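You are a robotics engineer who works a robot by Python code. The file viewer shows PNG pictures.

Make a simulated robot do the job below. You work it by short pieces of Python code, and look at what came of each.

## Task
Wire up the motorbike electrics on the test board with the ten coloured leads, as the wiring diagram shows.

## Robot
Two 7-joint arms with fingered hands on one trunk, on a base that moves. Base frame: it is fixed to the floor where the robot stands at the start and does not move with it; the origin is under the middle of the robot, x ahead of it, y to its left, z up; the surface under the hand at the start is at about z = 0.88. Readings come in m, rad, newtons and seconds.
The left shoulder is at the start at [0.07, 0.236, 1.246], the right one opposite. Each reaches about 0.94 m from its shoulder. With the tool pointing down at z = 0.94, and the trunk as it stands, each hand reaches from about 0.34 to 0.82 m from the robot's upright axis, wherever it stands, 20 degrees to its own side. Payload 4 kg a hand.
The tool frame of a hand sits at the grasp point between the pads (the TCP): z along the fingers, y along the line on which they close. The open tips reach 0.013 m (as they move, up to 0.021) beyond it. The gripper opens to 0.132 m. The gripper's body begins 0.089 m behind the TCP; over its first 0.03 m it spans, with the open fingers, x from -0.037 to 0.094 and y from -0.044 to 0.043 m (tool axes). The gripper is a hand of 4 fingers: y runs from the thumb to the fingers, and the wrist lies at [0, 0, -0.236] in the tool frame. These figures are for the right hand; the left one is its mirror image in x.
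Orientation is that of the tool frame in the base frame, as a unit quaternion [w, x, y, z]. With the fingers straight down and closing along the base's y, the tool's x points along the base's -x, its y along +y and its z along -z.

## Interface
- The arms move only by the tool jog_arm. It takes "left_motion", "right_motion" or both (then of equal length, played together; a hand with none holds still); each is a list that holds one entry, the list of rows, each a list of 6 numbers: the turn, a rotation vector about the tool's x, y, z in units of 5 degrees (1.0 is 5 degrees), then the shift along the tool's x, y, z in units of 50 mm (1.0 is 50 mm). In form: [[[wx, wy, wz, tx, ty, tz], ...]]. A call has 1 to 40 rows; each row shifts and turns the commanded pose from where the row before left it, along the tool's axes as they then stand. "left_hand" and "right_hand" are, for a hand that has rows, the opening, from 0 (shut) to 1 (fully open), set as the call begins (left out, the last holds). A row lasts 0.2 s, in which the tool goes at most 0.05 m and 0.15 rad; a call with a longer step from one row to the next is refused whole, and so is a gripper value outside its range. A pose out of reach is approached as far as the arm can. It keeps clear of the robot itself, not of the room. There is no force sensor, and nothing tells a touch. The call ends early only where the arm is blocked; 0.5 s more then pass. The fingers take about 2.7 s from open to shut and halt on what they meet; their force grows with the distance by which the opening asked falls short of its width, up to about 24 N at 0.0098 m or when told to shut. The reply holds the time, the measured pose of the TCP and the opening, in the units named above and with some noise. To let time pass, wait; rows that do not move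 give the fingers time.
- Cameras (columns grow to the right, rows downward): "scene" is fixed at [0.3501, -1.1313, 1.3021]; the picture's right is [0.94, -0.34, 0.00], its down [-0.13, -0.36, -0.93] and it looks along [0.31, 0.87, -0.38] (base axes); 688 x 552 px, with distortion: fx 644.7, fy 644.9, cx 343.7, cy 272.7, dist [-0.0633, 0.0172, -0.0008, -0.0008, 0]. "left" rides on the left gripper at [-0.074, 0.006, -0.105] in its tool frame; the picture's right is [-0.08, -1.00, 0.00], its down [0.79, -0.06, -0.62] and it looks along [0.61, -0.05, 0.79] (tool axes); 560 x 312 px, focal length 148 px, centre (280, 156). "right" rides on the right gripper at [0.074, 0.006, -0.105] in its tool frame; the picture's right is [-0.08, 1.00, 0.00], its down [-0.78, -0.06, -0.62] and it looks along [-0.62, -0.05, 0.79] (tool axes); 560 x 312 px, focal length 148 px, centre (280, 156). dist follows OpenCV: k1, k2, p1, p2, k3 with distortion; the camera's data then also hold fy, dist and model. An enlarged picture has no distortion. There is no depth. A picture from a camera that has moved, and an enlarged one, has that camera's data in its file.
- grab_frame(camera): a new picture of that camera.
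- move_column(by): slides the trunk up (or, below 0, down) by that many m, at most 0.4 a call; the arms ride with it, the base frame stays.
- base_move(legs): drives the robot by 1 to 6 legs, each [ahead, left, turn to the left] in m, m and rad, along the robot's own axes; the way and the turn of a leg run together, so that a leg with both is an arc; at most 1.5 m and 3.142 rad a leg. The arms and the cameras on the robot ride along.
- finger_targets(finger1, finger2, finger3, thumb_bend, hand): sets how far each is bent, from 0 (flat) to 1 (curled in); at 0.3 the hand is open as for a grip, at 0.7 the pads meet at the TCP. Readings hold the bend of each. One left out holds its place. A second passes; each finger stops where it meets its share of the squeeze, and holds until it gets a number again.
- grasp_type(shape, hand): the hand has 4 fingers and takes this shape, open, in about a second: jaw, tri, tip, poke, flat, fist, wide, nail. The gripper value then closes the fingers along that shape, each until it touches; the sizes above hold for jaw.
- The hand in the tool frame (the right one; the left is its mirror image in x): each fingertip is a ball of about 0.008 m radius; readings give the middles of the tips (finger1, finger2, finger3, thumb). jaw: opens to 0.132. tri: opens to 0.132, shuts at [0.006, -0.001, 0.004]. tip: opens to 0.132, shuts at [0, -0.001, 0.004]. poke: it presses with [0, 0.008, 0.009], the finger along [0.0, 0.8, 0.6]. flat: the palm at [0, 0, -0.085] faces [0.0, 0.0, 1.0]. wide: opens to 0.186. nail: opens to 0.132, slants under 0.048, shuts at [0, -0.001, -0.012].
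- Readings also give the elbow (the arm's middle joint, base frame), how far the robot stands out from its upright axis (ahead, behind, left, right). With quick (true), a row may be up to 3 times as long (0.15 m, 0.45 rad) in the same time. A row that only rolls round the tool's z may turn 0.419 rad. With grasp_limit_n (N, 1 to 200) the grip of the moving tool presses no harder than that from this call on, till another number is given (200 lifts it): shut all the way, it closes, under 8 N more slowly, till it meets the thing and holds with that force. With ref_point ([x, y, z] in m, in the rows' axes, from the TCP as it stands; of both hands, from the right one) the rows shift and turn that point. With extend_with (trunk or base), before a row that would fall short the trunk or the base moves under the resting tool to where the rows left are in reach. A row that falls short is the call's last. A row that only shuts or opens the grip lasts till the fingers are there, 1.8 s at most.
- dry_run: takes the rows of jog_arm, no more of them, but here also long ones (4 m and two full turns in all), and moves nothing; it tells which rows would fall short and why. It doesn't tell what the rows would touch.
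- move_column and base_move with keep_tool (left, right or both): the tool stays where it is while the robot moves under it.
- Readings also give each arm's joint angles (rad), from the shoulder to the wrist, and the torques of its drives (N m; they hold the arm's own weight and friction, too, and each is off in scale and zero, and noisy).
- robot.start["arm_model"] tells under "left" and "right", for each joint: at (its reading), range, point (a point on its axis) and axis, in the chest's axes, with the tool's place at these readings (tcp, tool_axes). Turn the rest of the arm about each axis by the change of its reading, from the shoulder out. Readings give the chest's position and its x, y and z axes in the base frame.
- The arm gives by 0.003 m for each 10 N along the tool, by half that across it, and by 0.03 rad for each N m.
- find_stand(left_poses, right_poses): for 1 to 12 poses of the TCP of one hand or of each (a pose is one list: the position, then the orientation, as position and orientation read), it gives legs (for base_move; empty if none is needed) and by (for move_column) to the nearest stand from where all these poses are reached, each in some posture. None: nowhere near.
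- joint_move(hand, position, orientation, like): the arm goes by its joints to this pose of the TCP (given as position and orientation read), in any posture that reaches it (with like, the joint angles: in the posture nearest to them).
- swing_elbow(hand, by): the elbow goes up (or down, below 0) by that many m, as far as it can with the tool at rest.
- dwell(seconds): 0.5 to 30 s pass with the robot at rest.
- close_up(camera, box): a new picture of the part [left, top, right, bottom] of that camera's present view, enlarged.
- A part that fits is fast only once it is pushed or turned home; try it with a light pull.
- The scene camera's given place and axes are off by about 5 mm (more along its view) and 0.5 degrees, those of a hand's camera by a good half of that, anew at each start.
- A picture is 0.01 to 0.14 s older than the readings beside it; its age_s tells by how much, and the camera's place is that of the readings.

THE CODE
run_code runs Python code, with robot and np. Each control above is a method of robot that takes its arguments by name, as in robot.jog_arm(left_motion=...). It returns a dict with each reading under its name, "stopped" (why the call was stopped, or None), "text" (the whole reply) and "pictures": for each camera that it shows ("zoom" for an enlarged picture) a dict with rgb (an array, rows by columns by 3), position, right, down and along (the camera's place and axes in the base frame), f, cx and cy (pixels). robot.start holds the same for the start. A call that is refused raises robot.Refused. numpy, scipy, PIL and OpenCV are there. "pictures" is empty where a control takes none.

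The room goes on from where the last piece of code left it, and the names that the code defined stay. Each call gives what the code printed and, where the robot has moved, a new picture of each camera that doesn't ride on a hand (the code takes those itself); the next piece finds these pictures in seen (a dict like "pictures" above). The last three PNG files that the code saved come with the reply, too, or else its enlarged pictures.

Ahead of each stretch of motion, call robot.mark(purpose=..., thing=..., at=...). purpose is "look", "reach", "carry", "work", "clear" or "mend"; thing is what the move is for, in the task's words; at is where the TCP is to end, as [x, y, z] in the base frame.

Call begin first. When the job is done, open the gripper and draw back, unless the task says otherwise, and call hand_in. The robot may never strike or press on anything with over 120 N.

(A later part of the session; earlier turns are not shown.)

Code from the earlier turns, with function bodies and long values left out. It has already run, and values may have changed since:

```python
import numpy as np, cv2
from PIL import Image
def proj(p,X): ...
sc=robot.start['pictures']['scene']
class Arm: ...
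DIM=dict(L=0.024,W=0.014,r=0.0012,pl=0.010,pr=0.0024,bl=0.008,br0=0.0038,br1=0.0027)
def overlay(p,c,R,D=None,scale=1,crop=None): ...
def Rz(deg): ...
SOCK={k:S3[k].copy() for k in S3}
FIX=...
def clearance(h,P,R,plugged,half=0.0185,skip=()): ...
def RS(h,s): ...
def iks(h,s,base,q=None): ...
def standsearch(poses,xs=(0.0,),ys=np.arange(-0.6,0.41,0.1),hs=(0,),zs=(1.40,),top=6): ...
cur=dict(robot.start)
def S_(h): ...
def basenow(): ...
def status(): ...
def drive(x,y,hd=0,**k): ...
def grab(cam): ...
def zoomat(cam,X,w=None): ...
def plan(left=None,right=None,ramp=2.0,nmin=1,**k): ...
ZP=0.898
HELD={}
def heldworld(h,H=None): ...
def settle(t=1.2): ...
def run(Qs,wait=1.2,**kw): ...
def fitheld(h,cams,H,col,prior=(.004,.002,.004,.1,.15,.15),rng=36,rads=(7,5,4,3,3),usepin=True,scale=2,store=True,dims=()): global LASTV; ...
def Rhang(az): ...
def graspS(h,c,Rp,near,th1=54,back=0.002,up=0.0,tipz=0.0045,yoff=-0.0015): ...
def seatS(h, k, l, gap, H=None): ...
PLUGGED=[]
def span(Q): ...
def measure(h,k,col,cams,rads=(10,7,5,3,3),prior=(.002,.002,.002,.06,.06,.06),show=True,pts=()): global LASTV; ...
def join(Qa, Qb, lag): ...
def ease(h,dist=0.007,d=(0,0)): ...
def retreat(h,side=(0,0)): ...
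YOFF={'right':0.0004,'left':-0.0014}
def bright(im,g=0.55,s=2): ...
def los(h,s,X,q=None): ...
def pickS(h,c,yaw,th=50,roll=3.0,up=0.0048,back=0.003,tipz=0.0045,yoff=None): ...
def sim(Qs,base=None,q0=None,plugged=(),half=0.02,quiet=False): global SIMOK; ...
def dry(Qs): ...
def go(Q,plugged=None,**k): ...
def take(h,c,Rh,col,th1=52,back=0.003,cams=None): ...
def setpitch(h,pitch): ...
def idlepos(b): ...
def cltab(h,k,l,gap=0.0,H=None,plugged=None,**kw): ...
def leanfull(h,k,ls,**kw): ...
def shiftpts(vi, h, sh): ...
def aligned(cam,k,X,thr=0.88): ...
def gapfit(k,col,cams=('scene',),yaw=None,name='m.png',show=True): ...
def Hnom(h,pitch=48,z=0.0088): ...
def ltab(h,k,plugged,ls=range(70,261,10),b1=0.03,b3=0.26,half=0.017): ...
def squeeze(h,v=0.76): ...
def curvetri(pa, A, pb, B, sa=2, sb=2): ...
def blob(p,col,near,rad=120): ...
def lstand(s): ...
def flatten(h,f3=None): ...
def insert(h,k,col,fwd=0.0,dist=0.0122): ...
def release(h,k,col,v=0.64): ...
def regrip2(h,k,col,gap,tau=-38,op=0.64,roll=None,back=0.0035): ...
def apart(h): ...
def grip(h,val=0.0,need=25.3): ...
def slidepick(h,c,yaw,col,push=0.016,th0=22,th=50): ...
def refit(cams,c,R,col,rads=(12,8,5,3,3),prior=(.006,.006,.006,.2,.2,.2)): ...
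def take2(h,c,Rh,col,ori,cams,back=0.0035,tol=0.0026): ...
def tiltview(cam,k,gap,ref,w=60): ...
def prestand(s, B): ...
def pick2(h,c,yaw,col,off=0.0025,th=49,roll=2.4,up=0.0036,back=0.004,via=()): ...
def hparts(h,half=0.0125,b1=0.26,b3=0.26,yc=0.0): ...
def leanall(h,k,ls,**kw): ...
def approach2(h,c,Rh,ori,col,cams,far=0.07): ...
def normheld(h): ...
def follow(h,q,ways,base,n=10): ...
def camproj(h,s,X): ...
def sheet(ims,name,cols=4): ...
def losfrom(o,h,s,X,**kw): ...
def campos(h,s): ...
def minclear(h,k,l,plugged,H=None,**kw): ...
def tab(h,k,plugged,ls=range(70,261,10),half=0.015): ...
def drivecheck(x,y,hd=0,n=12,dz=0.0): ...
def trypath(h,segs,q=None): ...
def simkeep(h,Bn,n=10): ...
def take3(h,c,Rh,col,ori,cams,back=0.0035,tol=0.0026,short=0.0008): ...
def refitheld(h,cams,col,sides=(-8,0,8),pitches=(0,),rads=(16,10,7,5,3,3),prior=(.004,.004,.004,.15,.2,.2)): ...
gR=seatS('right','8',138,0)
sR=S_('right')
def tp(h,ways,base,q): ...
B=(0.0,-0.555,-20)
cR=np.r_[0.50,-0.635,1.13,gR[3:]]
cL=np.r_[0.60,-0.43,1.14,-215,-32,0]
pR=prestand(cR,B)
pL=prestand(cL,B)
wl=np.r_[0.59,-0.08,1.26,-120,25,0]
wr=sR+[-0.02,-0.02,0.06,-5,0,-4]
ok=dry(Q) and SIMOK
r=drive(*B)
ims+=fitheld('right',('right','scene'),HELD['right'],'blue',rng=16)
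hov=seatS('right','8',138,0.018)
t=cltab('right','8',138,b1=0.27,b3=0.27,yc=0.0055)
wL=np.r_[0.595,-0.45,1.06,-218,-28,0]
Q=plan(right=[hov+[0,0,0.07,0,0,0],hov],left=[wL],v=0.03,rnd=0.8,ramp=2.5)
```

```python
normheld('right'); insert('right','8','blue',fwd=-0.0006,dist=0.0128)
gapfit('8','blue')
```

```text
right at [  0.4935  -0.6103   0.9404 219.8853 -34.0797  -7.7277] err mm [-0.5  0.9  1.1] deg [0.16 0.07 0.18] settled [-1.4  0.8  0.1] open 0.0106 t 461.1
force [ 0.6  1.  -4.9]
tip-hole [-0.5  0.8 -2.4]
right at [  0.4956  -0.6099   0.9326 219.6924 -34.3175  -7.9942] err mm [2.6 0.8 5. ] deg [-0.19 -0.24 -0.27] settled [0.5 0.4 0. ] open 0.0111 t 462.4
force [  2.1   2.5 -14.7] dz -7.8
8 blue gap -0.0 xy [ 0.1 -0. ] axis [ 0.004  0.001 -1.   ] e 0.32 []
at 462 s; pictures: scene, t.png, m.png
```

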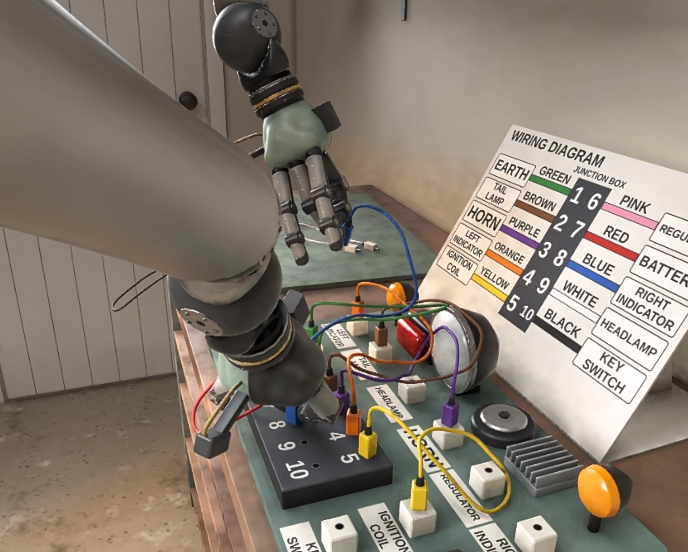

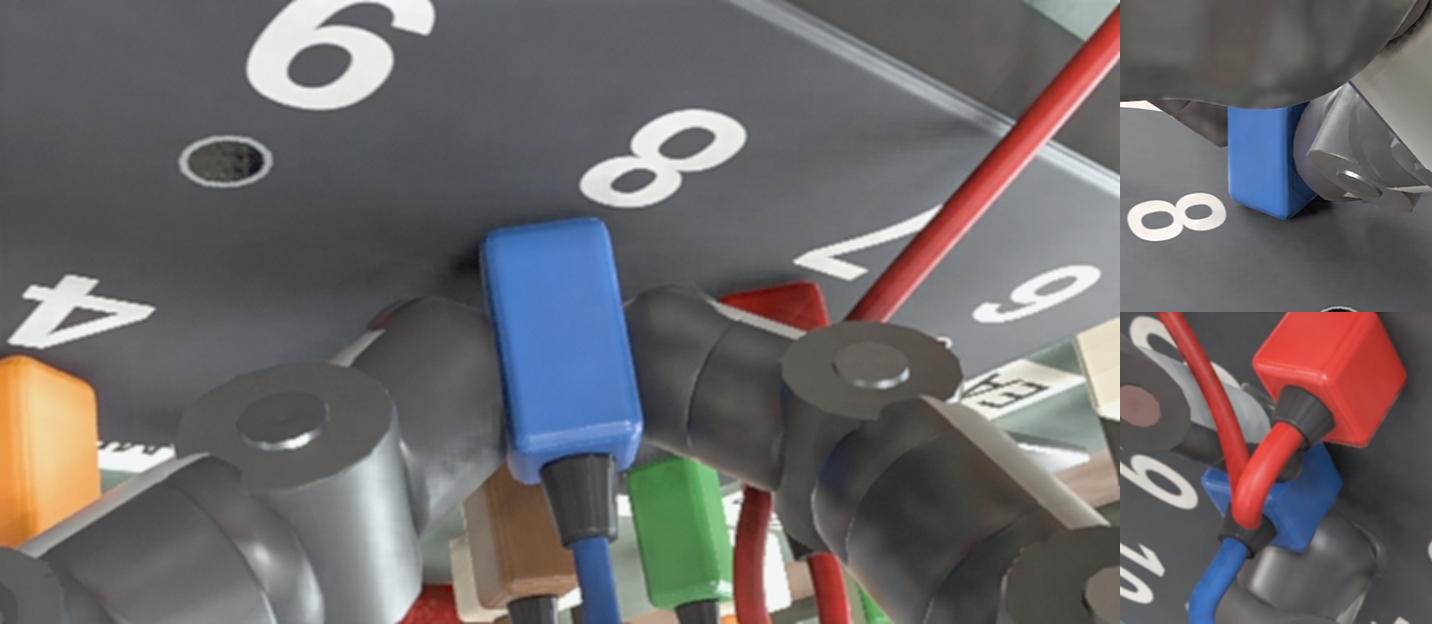

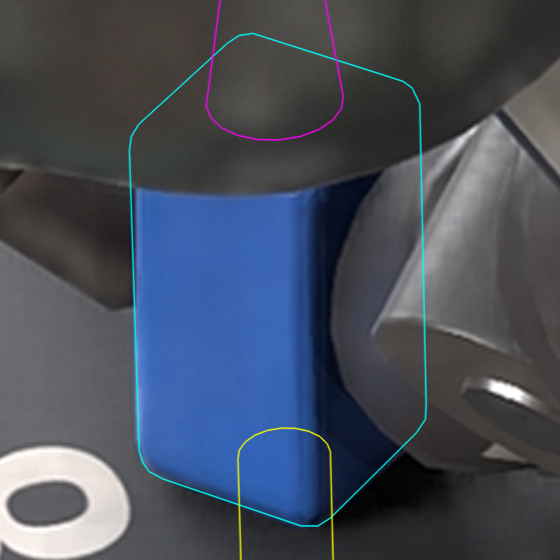

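```python
ease('right',0.008); gapfit('8','blue'); release('right','8','blue')
hovL=seatS('left','RIND',166,0.018); print(hovL)
leanall('left','RIND',(160,166,172),b1=0.26,b3=0.26,half=0.0125,yc=0.001)
rt=retreat('right'); pk=np.r_[0.33,-0.88,1.03,198,-14,0]
Qa=plan(right=rt[:2]+[np.r_[0.42,-0.72,1.04,212,-28,-5],pk],v=0.04,rnd=0.6,ramp=2.5)
Qb=plan(left=[np.r_[0.585,-0.56,1.125,-210,-32,0],np.r_[0.59,-0.70,1.11,-200,-38,0],hovL+[-0.005,0.01,0.075,0,0,0],hovL],v=0.03,rnd=1.0,ramp=2.5)
Q=join(Qa,Qb,5); sim(Q,plugged=PLUGGED[:-1],half=0.016); dry(Q)
print(np.round([np.linalg.norm(s[:3]+[0,0,0.015]-SOCK['8']-[0,0,0.033]) for s in Q['left']],2))
print('scene los',los('right',pk,SOCK['RIND']+[0,0,0.01],iks('right',pk,basenow())[1]),losfrom(np.array(sc['position']),'left',hovL,SOCK['RIND']+[0,0,0.004]),losfrom(np.array(sc['position']),'left',hovL,SOCK['RIND']+[0,0,0.02]))
```

```text
right at [  0.4944  -0.6108   0.9331 219.7554 -33.9202  -7.9623] err mm [-1.2 -0.9 -7.5] deg [0.06 0.4  0.03] settled [ 0.4  0.3 -0.6] open 0.0106 t 463.1
force [ 0.6 -0.1  0.1] dz 0.5
8 blue gap -0.3 xy [-0.  0.] axis [ 0.015 -0.001 -1.   ] e 0.39 []
right [0.27, 0.63, 0.27, 0.63]
[   0.6291   -0.8074    0.9531 -191.1369  -41.8064    2.5595]
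l RIND 160 f2 16coil f1 13coil
l RIND 166 f2 17coil f1 18coil body 17key
l RIND 172 f2 20coil body 17key
left rows 23 joint margin min 0.21 end 0.45 | hand 0.027 ri at 23 | arm 0.113 key at 23 q [ 1.26  0.05 -1.86  1.18 -0.83 -0.84  1.1 ]
right rows 23 joint margin min 0.25 end 0.25 | hand 0.005 p4 at 0 | arm 0.073 scenecam at 3 q [ 1.43  0.98 -1.76  2.26 -1.16 -0.38  0.53]
arm-arm 0.099 at 23, end 0.099
dry ok
[0.23 0.23 0.23 0.23 0.23 0.23 0.22 0.22 0.21 0.21 0.21 0.21 0.21 0.21 0.21 0.22 0.22 0.23 0.23 0.24 0.25 0.24 0.25 0.25]
scene los 0.129 -0.001 -0.009
at 464 s; pictures: scene, m.png
```

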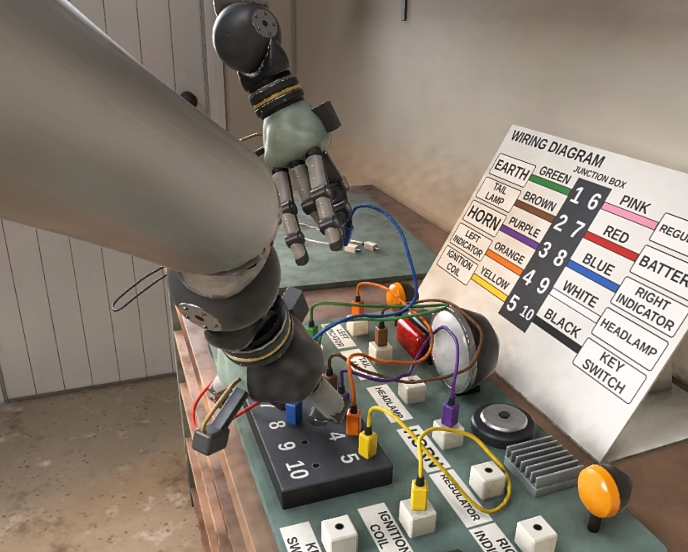

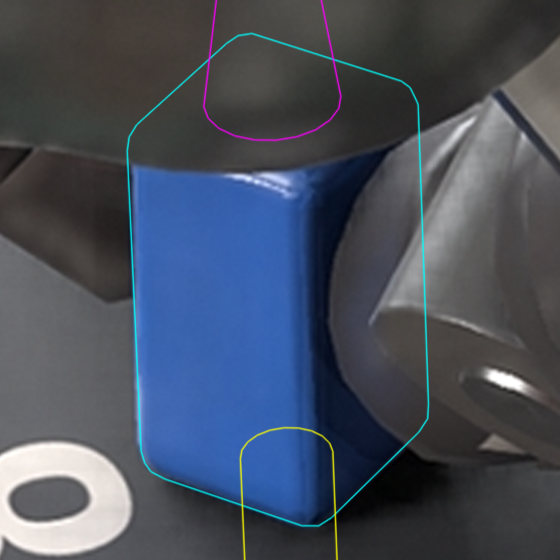

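```python
o=np.array(sc['position'])
for l in(160,170,180,190):
    hv=seatS('left','RIND',l,0.018); print(l,[(losfrom(o,'left',hv,SOCK['RIND']+[0,0,0.004],b1=b),losfrom(o,'left',hv,SOCK['RIND']+[0,0,0.02],b1=b)) for b in(0.26,0.03)])
hovL=seatS('left','RIND',172,0.018)
Qb=plan(left=[np.r_[0.585,-0.56,1.125,-210,-32,0],np.r_[0.59,-0.70,1.11,-198,-38,0],hovL+[-0.012,0.022,0.085,0,0,0]],v=0.03,rnd=1.0,ramp=2.5)
Q=join(Qa,Qb,5); robot.mark(purpose='carry',thing='blue plug to RIGHT INDICATOR',at=[float(x) for x in hovL[:3]])
if go(Q,plugged=PLUGGED[:-1],wait=0.2):
    sheet([bright(grab(k)['rgb'],0.8,1) for k in('left','right')],'t.png',2)
```

```text
160 [(-0.001, -0.009), (-0.001, -0.009)]
170 [(-0.0, -0.01), (-0.0, -0.01)]
180 [(0.001, -0.007), (0.003, -0.007)]
190 [(-0.004, -0.003), (-0.004, -0.003)]
left rows 20 joint margin min 0.18 end 0.25 | hand 0.077 ri at 20 | arm 0.198 key at 20 q [ 1.45  0.04 -1.86  1.37 -1.22 -0.79  1.55]
right rows 20 joint margin min 0.25 end 0.25 | hand 0.003 p4 at 0 | arm 0.073 scenecam at 3 q [ 1.43  0.98 -1.76  2.26 -1.16 -0.38  0.53]
arm-arm 0.105 at 20, end 0.105
dry ok
right at [  0.3287  -0.8807   1.0292 197.6114 -14.2233  -0.3792] err mm [-1.3 -0.7 -0.8] deg [-0.39 -0.22 -0.38] settled [-1.2  0.6  0.9] open 0.0842 t 469.4
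left at [   0.6172   -0.7875    1.0351 -185.2752  -41.801     2.3037] err mm [ 0.3 -1.5 -2.9] deg [-0.14  0.01 -0.26] settled [-0.8  0.1 -0.7] open 0.0129 t 469.4
at 469 s; pictures: scene, t.png
```

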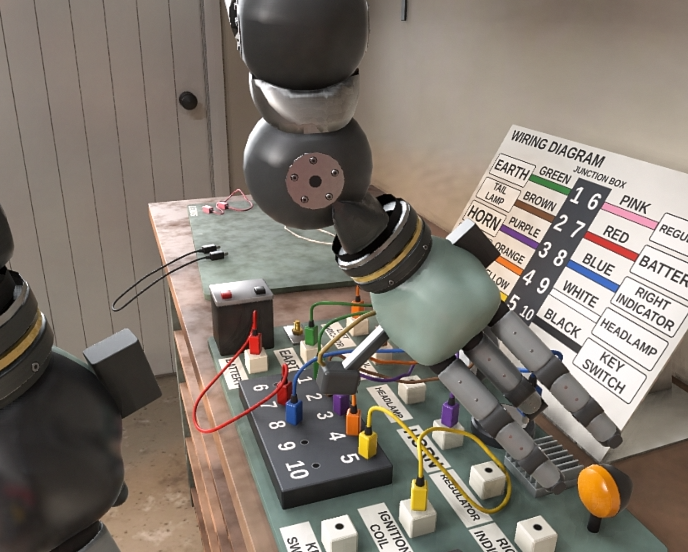

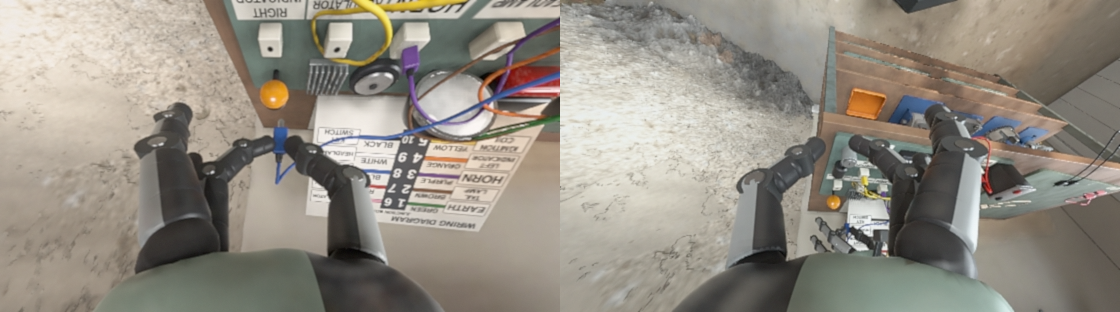

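```python
hovL=seatS('left','RIND',174,0.015)
if go(plan(left=[hovL+[0,0,0.035,0,0,0],hovL],v=0.022,rnd=0.8,ramp=2.0),wait=0.8):
    ims=measure('left','RIND','blue',('left','scene','right'),rads=(10,7,5,3,3),prior=(.003,.003,.003,.06,.06,.06))
    sheet([bright(grab(k)['rgb'],0.8,1) for k in('left','right')],'t.png',2)
```

```text
left rows 7 joint margin min 0.30 end 0.36 | hand 0.029 sRIND at 7 | arm 0.108 key at 7 q [ 1.25 -0.04 -1.86  1.06 -0.95 -0.85  1.28]
arm-arm 0.082 at 6, end 0.082
dry ok
left at [   0.6293   -0.8054    0.9501 -183.2248  -41.6116    2.4856] err mm [0.5 2.8 0.1] deg [-0.09  0.19 -0.07] settled [ 1.9  1.6 -1.6] open 0.0129 t 471.8
   left hole 0.99 [-0.  -1.6  0.2]
   scene hole 0.93 [-0. -0.  0.]
   right hole 0.90 [-0.4  0.1 -0.9]
left RIND tip-hole mm [-1.1  1.5  5.8] axis [-0.033 -0.017 -0.999] gap 15.6 | in tool [0.3 2.6 7.8] pitch 46.6 side -0.7 e 0.40
at 472 s; pictures: scene, m.png, t.png
```

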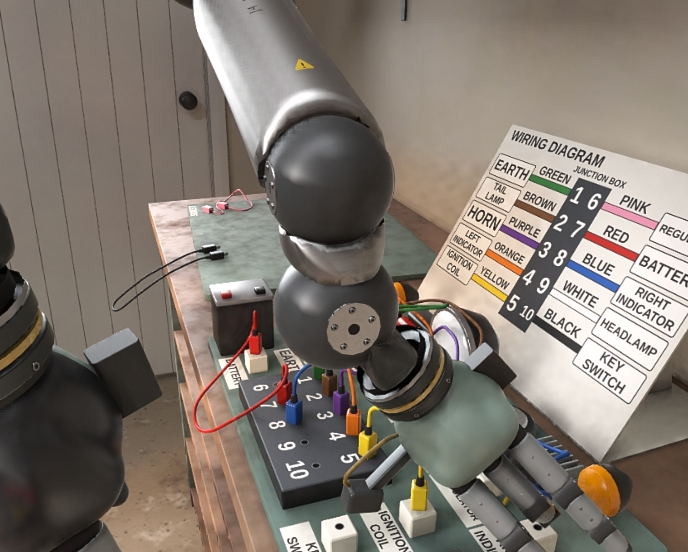

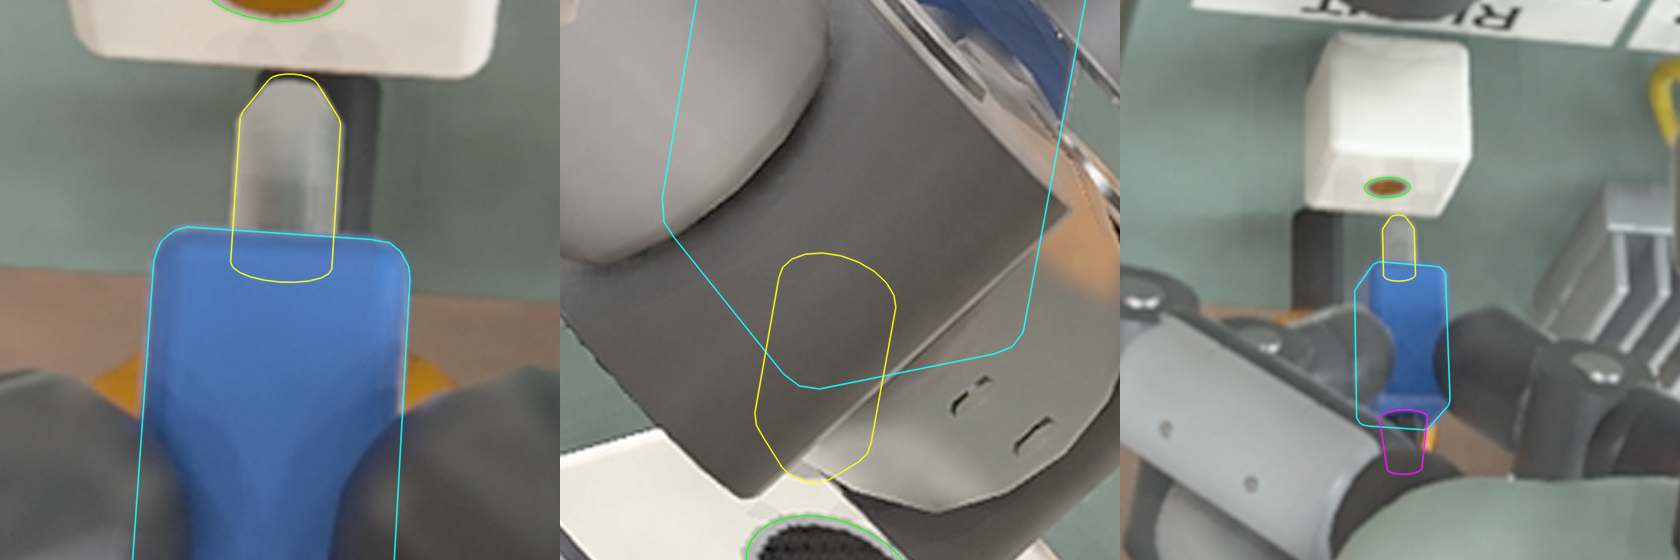

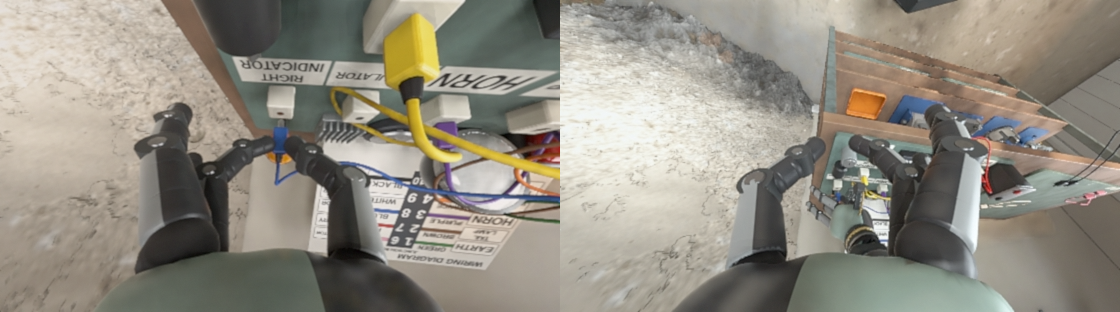

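```python
settle(1.0); status()
ims=measure('left','RIND','blue',('left','right'),rads=(7,5,3,3),prior=(.003,.003,.003,.06,.04,.06)); normheld('left')
p=zoomat('scene',SOCK['RIND']+[0,0,0.005],40); im=bright(p['rgb'],0.7,1).copy(); c1,R1=heldworld('left'); im2=overlay(p,c1,R1,scale=1); sheet([im,im2],'t.png',2)
```

```text
t 471.8 base [0.0035, -0.5592, -0.348] chest [0.0066, -0.5621, 1.4303]
left [   0.6293   -0.8054    0.9501 -183.2248  -41.6116    2.4856] open 0.0129 q [ 1.37 -0.12 -2.09  1.08 -0.97 -0.69  1.52]
right [  0.3287  -0.8808   1.0291 197.6052 -14.2258  -0.3838] open 0.0842 q [ 1.66  0.94 -2.06  2.28 -1.   -0.37  0.57]
   left hole 0.99 [-0.  -1.6  0.2]
   right hole 0.90 [-0.4  0.1 -0.9]
left RIND tip-hole mm [-1.2  1.5  5.9] axis [-0.037 -0.019 -0.999] gap 15.7 | in tool [0.3 2.6 7.8] pitch 46.3 side -0.6 e 0.41
at 472 s; pictures: m.png, t.png
```

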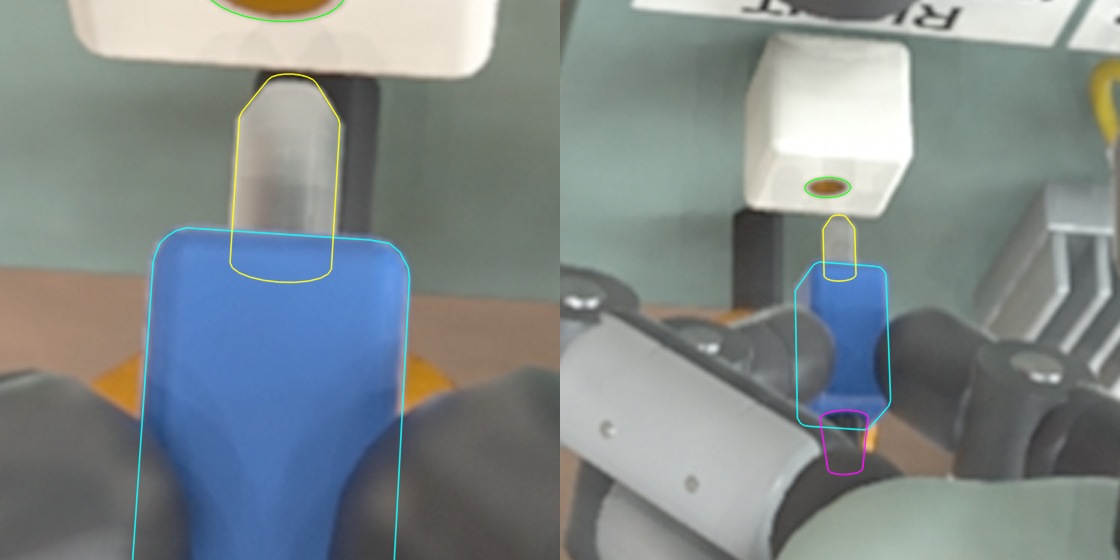

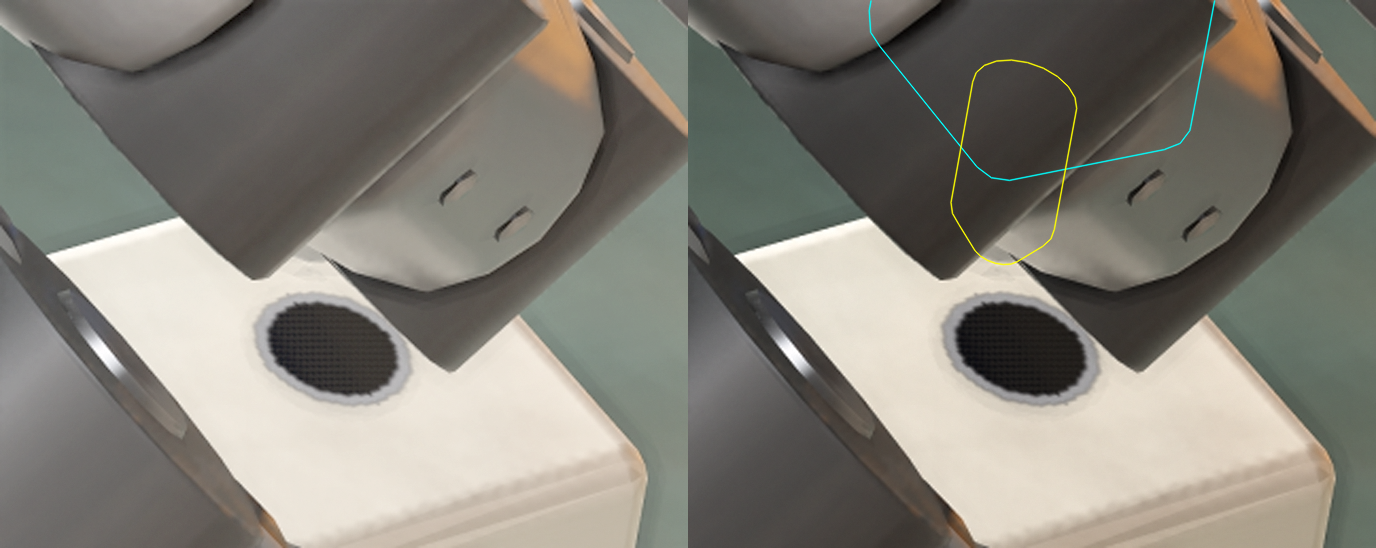

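```python
setpitch('left',48.0)
insert('left','RIND','blue',fwd=0.0012,dist=0.013)
ims=measure('left','RIND','blue',('left','right'),rads=(10,7,5,3,3),prior=(.003,.003,.003,.06,.08,.06))
```

```text
left at [   0.6288   -0.8091    0.9427 -184.1251  -41.9947    1.2044] err mm [-1.5 -1.6  1.9] deg [0.22 0.   0.39] settled [0.6 1.3 0.4] open 0.0126 t 472.8
force [ 2.4 -0.8 -5.5]
tip-hole [-1.5 -1.7 -1.6]
left at [   0.6293   -0.8086    0.9341 -184.093   -42.2996    1.2508] err mm [-0.7  0.6  4.4] deg [ 0.03 -0.3   0.05] settled [1.4 1.  0.1] open 0.0131 t 474.2
force [  7.9  -2.2 -18.8] dz -8.6
   left no hole 0.56
   right no hole 0.54
left RIND tip-hole mm [ 2.   0.6 -9.5] axis [ 0.059  0.014 -0.998] gap 0.2 | in tool [1.5 1.  8. ] pitch 51.0 side -2.0 e 0.41
at 474 s; pictures: scene, t.png, m.png
```

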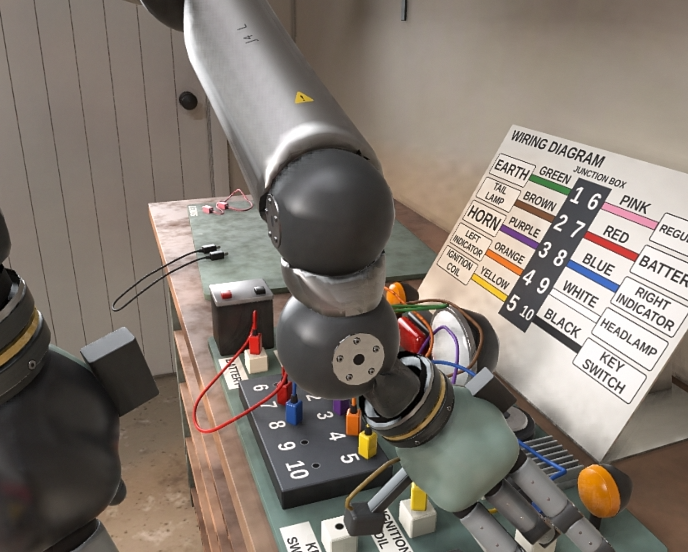

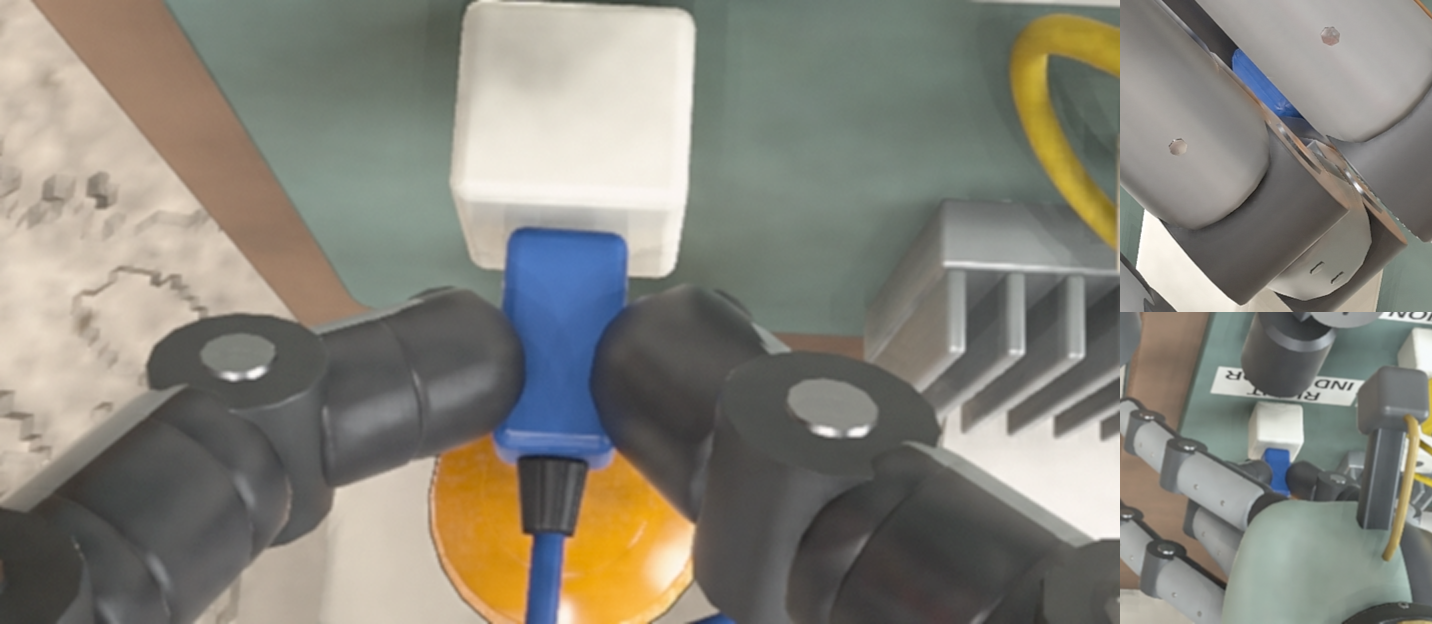

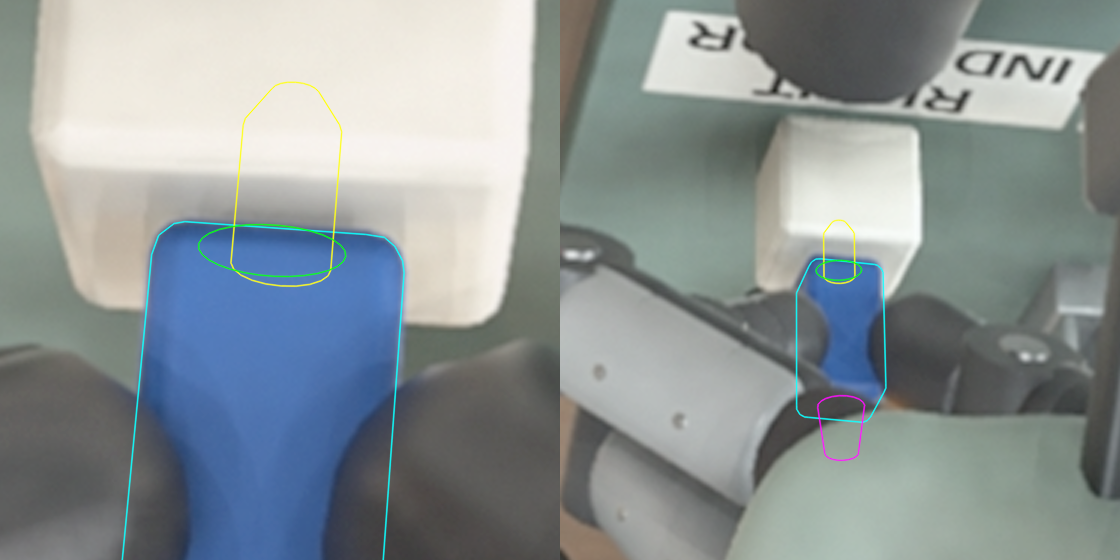

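```python
print(FIX['sRIND'])
def flushview(cam,k,az,w=93,scale=3,crop=640):
    p=zoomat(cam,SOCK[k]+[0,0,0.004],w); im=bright(p['rgb'],1.3,scale).copy(); hs=FIX['s'+k][1]; 
    def pl(X,col): cv2.polylines(im,[np.round(((proj(p,np.array(X))+.5)*scale-.5)*16).astype(np.int32)],True,col,1,cv2.LINE_AA,4)
    pl([SOCK[k]+[a*hs[0],b*hs[1],0] for a,b in((1,1),(1,-1),(-1,-1),(-1,1))],(255,0,0))
    for z in(0,DIM['L']): pl([SOCK[k]+Rz(az)@[a*DIM['W']/2,b*DIM['W']/2,z] for a,b in((1,1),(1,-1),(-1,-1),(-1,1))],(0,255,0))
    q=np.round((proj(p,SOCK[k]+[0,0,0.004])[0]+.5)*scale).astype(int)-crop//2; return np.pad(im,((crop,crop),(crop,crop),(0,0)))[q[1]+crop:q[1]+2*crop,q[0]+crop:q[0]+2*crop]
sheet([flushview('left','RIND',176,crop=900),flushview('right','RIND',176,w=40,crop=900)],'t.png',2)
```

```text
(array([ 0.6337, -0.8108,  0.8585]), array([0.011 , 0.011 , 0.0585]), None)
at 474 s; pictures: t.png
```

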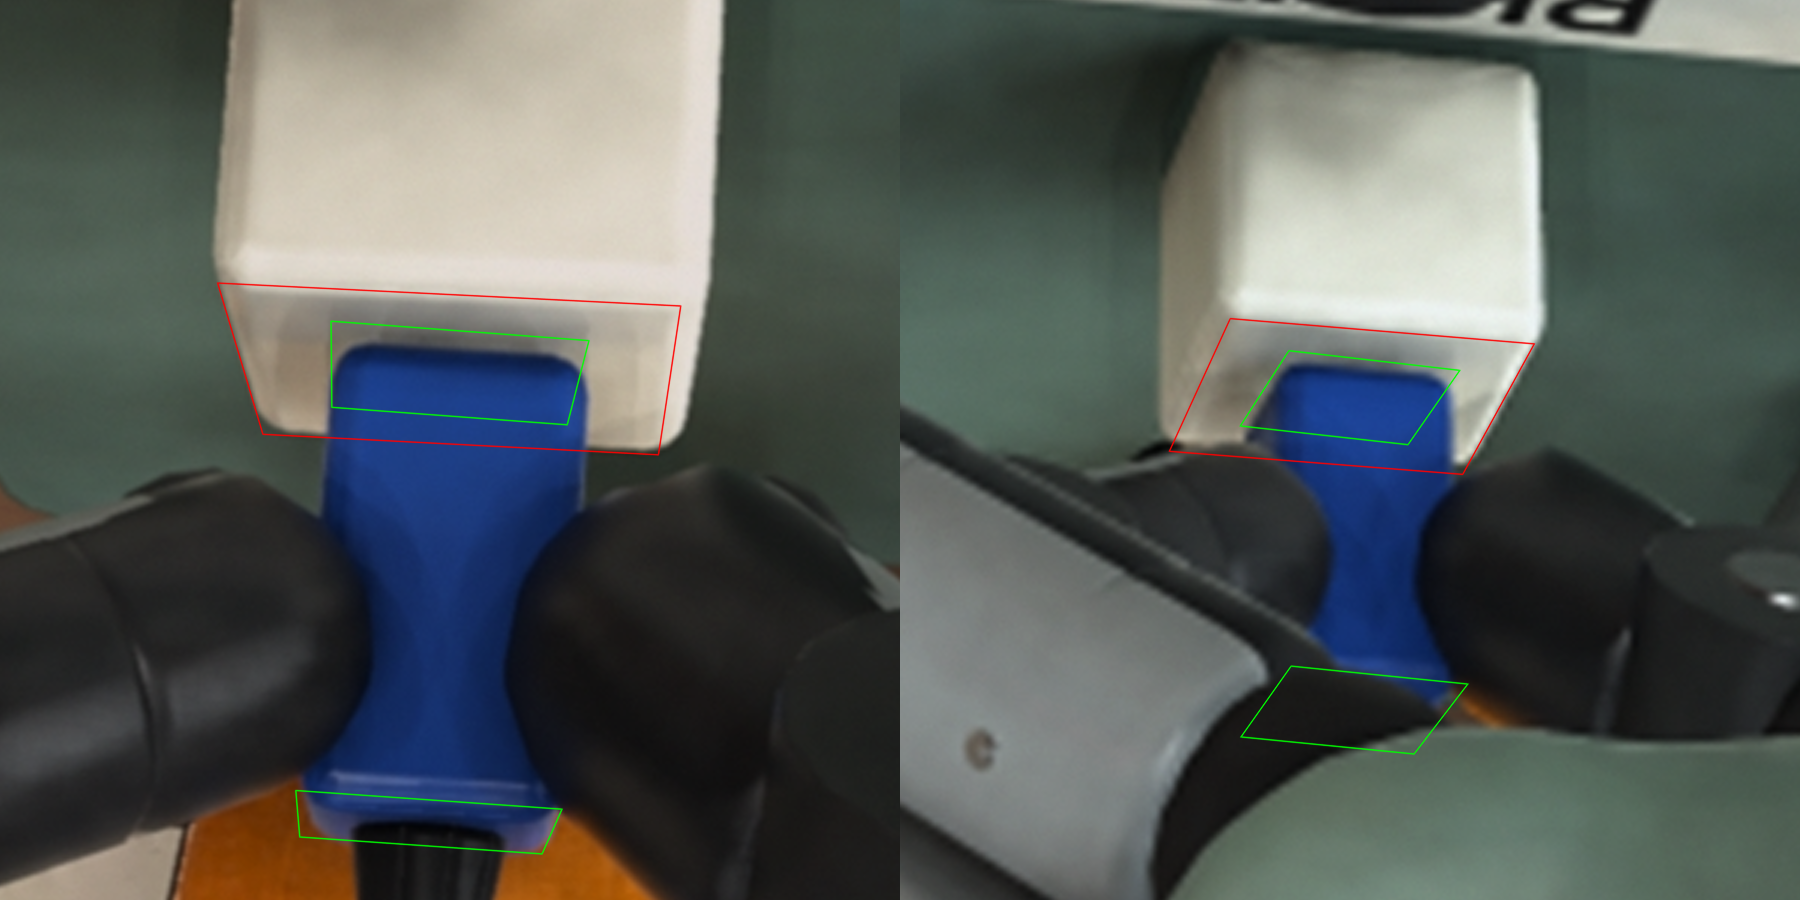

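```python
ease('left',0.009,d=(-0.002,0.0003))
sheet([flushview('left','RIND',176,crop=900),flushview('right','RIND',176,w=40,crop=900)],'t.png',2)
```

```text
left at [   0.6299   -0.81      0.9347 -184.2763  -41.8354    1.1449] err mm [ 2.7 -1.7 -8.4] deg [-0.18  0.46 -0.11] settled [ 1.5 -0.6 -2.7] open 0.0129 t 474.9
force [0.3 0.4 5.8] dz 0.6
at 475 s; pictures: scene, t.png
```

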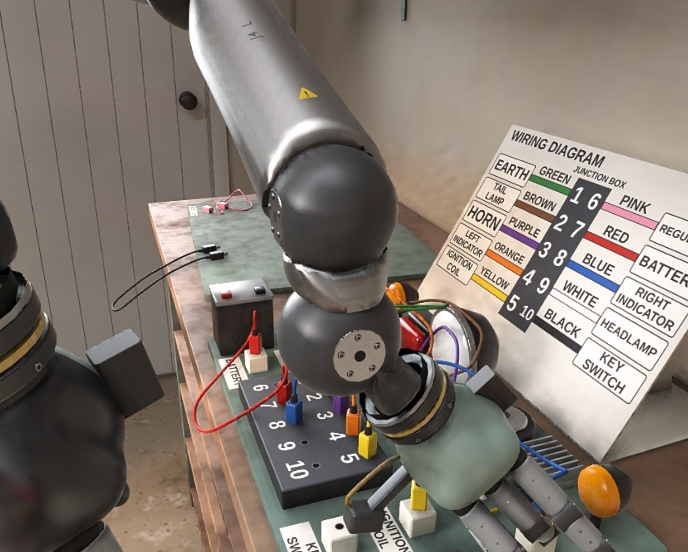

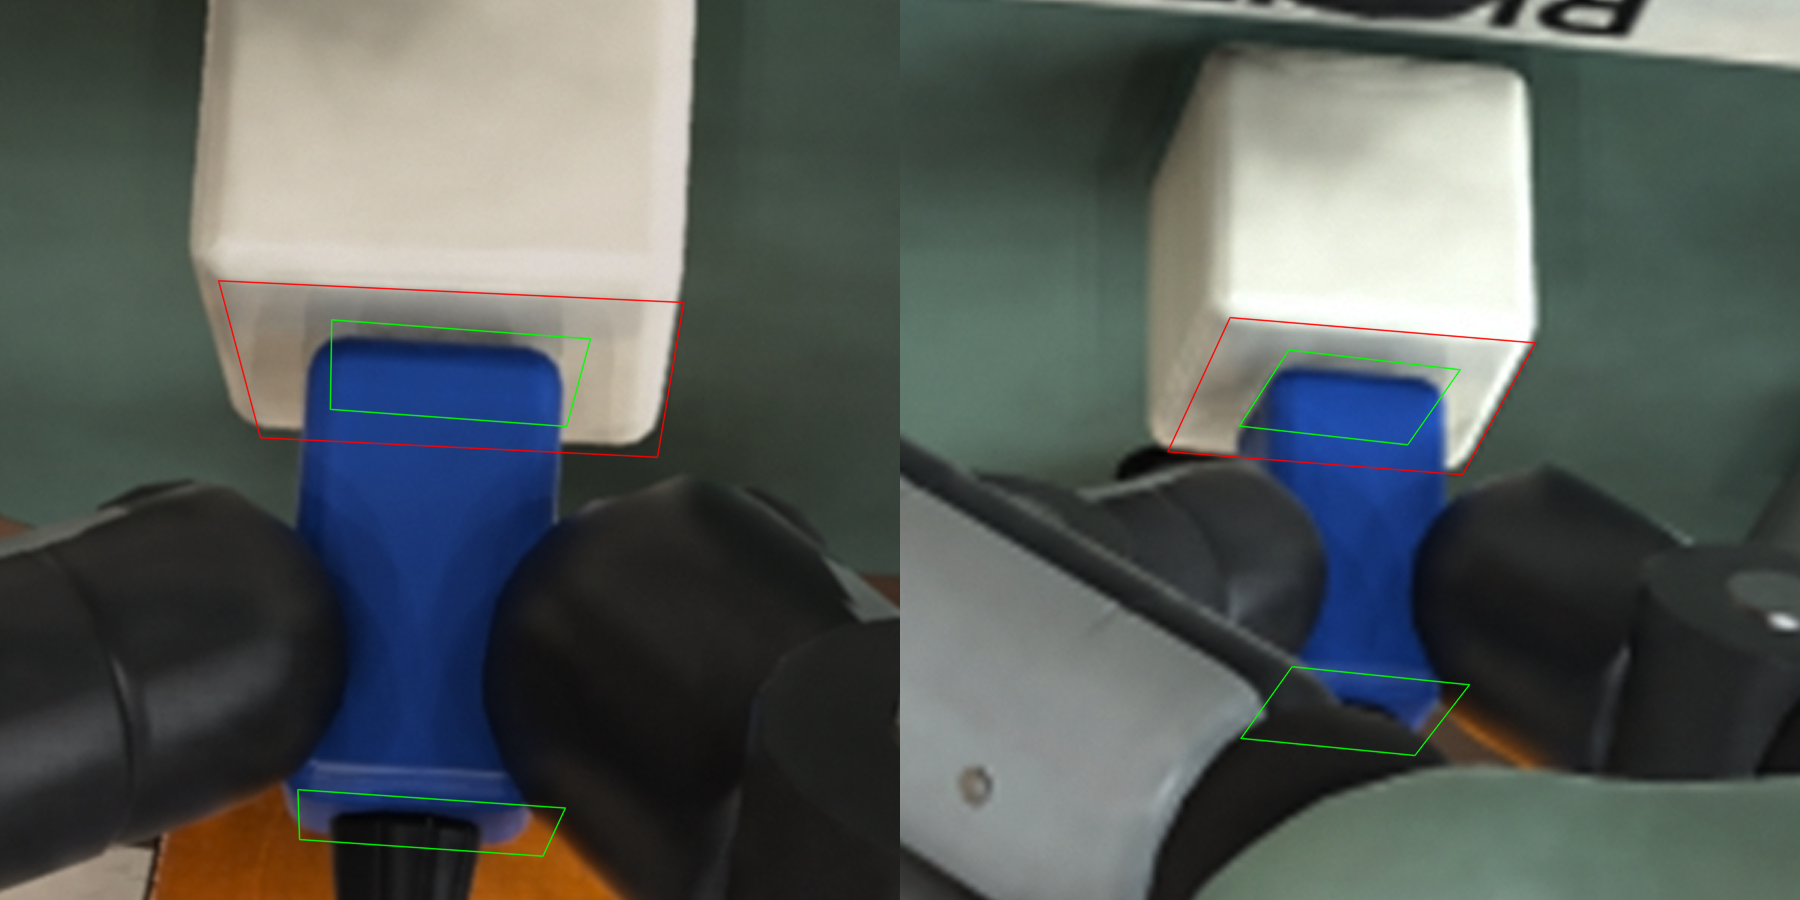

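```python
release('left','RIND','blue')
w0=np.array([0.740,-0.0986,ZP]); g=pickS('left',w0,-62,th=50,roll=2.4,up=0.0036,back=0.004); lift=np.r_[0.64,-0.17,1.30,-80,48,0]
cc=np.array([0.63,-0.115,0.913]); g2=[graspS('right',cc,Rhang(az),az,th1=53,yoff=YOFF['right'],back=0.003) for az in(190,260)]
o=standsearch([('left',g),('left',lift),('right',g2[0]),('right',g2[1])],xs=(0.08,),ys=(-0.3,-0.22,-0.15,-0.08,0.0),hs=(15,0,-15),zs=(1.43,),top=8)
```

```text
left [0.26, 0.64, 0.23, 0.64]
(0.33, 0.08, -0.3, 15, 1.43, [0.46, 0.33, 0.59, 0.74])
(0.29, 0.08, -0.22, 15, 1.43, [0.57, 0.29, 0.71, 0.76])
(0.29, 0.08, -0.3, 0, 1.43, [0.84, 0.29, 0.31, 0.45])
(0.25, 0.08, -0.15, 15, 1.43, [0.48, 0.25, 0.73, 0.78])
(0.23, 0.08, -0.08, 15, 1.43, [0.34, 0.23, 0.6, 0.81])
(0.18, 0.08, -0.22, 0, 1.43, [0.82, 0.18, 0.54, 0.61])
(0.11, 0.08, 0.0, 0, 1.43, [0.6, 0.11, 0.69, 0.59])
(0.11, 0.08, -0.08, 0, 1.43, [0.77, 0.11, 0.79, 0.59])
at 476 s; pictures: scene
```

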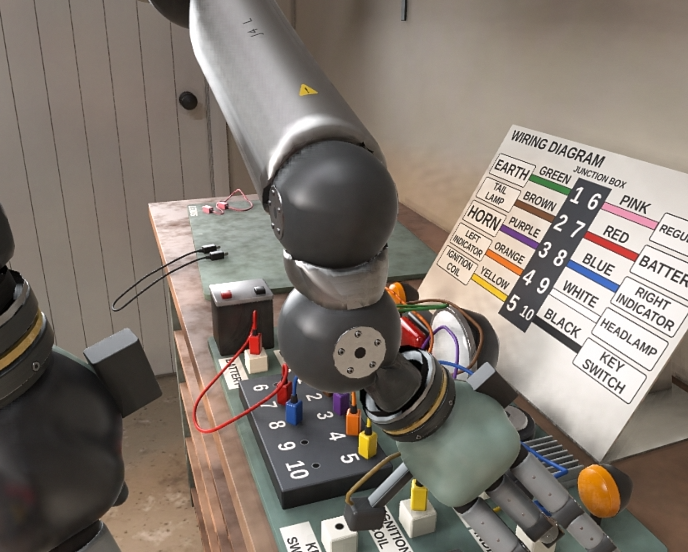

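```python
s=S_('left'); u=Rz(s[3])[:,0]
rt=[s+np.r_[u*0.016+[0,0,0.016],0,0,0],s+np.r_[u*0.04+[0,0,0.06],0,0,0],np.r_[0.57,-0.77,1.07,-186,-35,0],np.r_[0.55,-0.60,1.12,-180,-8,0]]
if go(plan(left=rt,v=0.035,rnd=0.7,ramp=2.0),plugged=PLUGGED[:-1],wait=0.4):
    i1=gapfit('RIND','blue',show=False); i2=gapfit('8','blue',show=False); sheet(i1+i2,'m.png',2)
    p=zoomat('left',SOCK['HEAD']+[-0.02,-0.03,0.04],200); q=zoomat('scene',SOCK['HEAD']+[-0.02,-0.03,0.04],230); PA,PB=p,q
    Image.fromarray(bright(p['rgb'],0.8,2)).save('t.png'); Image.fromarray(bright(q['rgb'],0.7,2)).save('u.png')
```

```text
left rows 12 joint margin min 0.02 end 0.15 | hand 0.017 sRIND at 0 | arm 0.096 key at 0 q [ 1.82  0.53 -1.91  1.86 -1.32  0.01  1.66]
arm-arm 0.063 at 3, end 0.232
dry ok
left at [   0.5502   -0.6003    1.1206 -180.0841   -8.1627    0.0135] err mm [ 0.2 -0.3  0.6] deg [-0.08 -0.16  0.01] settled [ 1.7  0.4 -1. ] open 0.0853 t 478.9
RIND blue gap 0.6 xy [ 0.3 -0.3] axis [-0.044 -0.008 -0.999] e 0.60 []
8 blue gap 0.1 xy [ 0.2 -0.1] axis [-0.011 -0.016 -1.   ] e 0.55 []
at 479 s; pictures: scene, m.png, t.png, u.png
```

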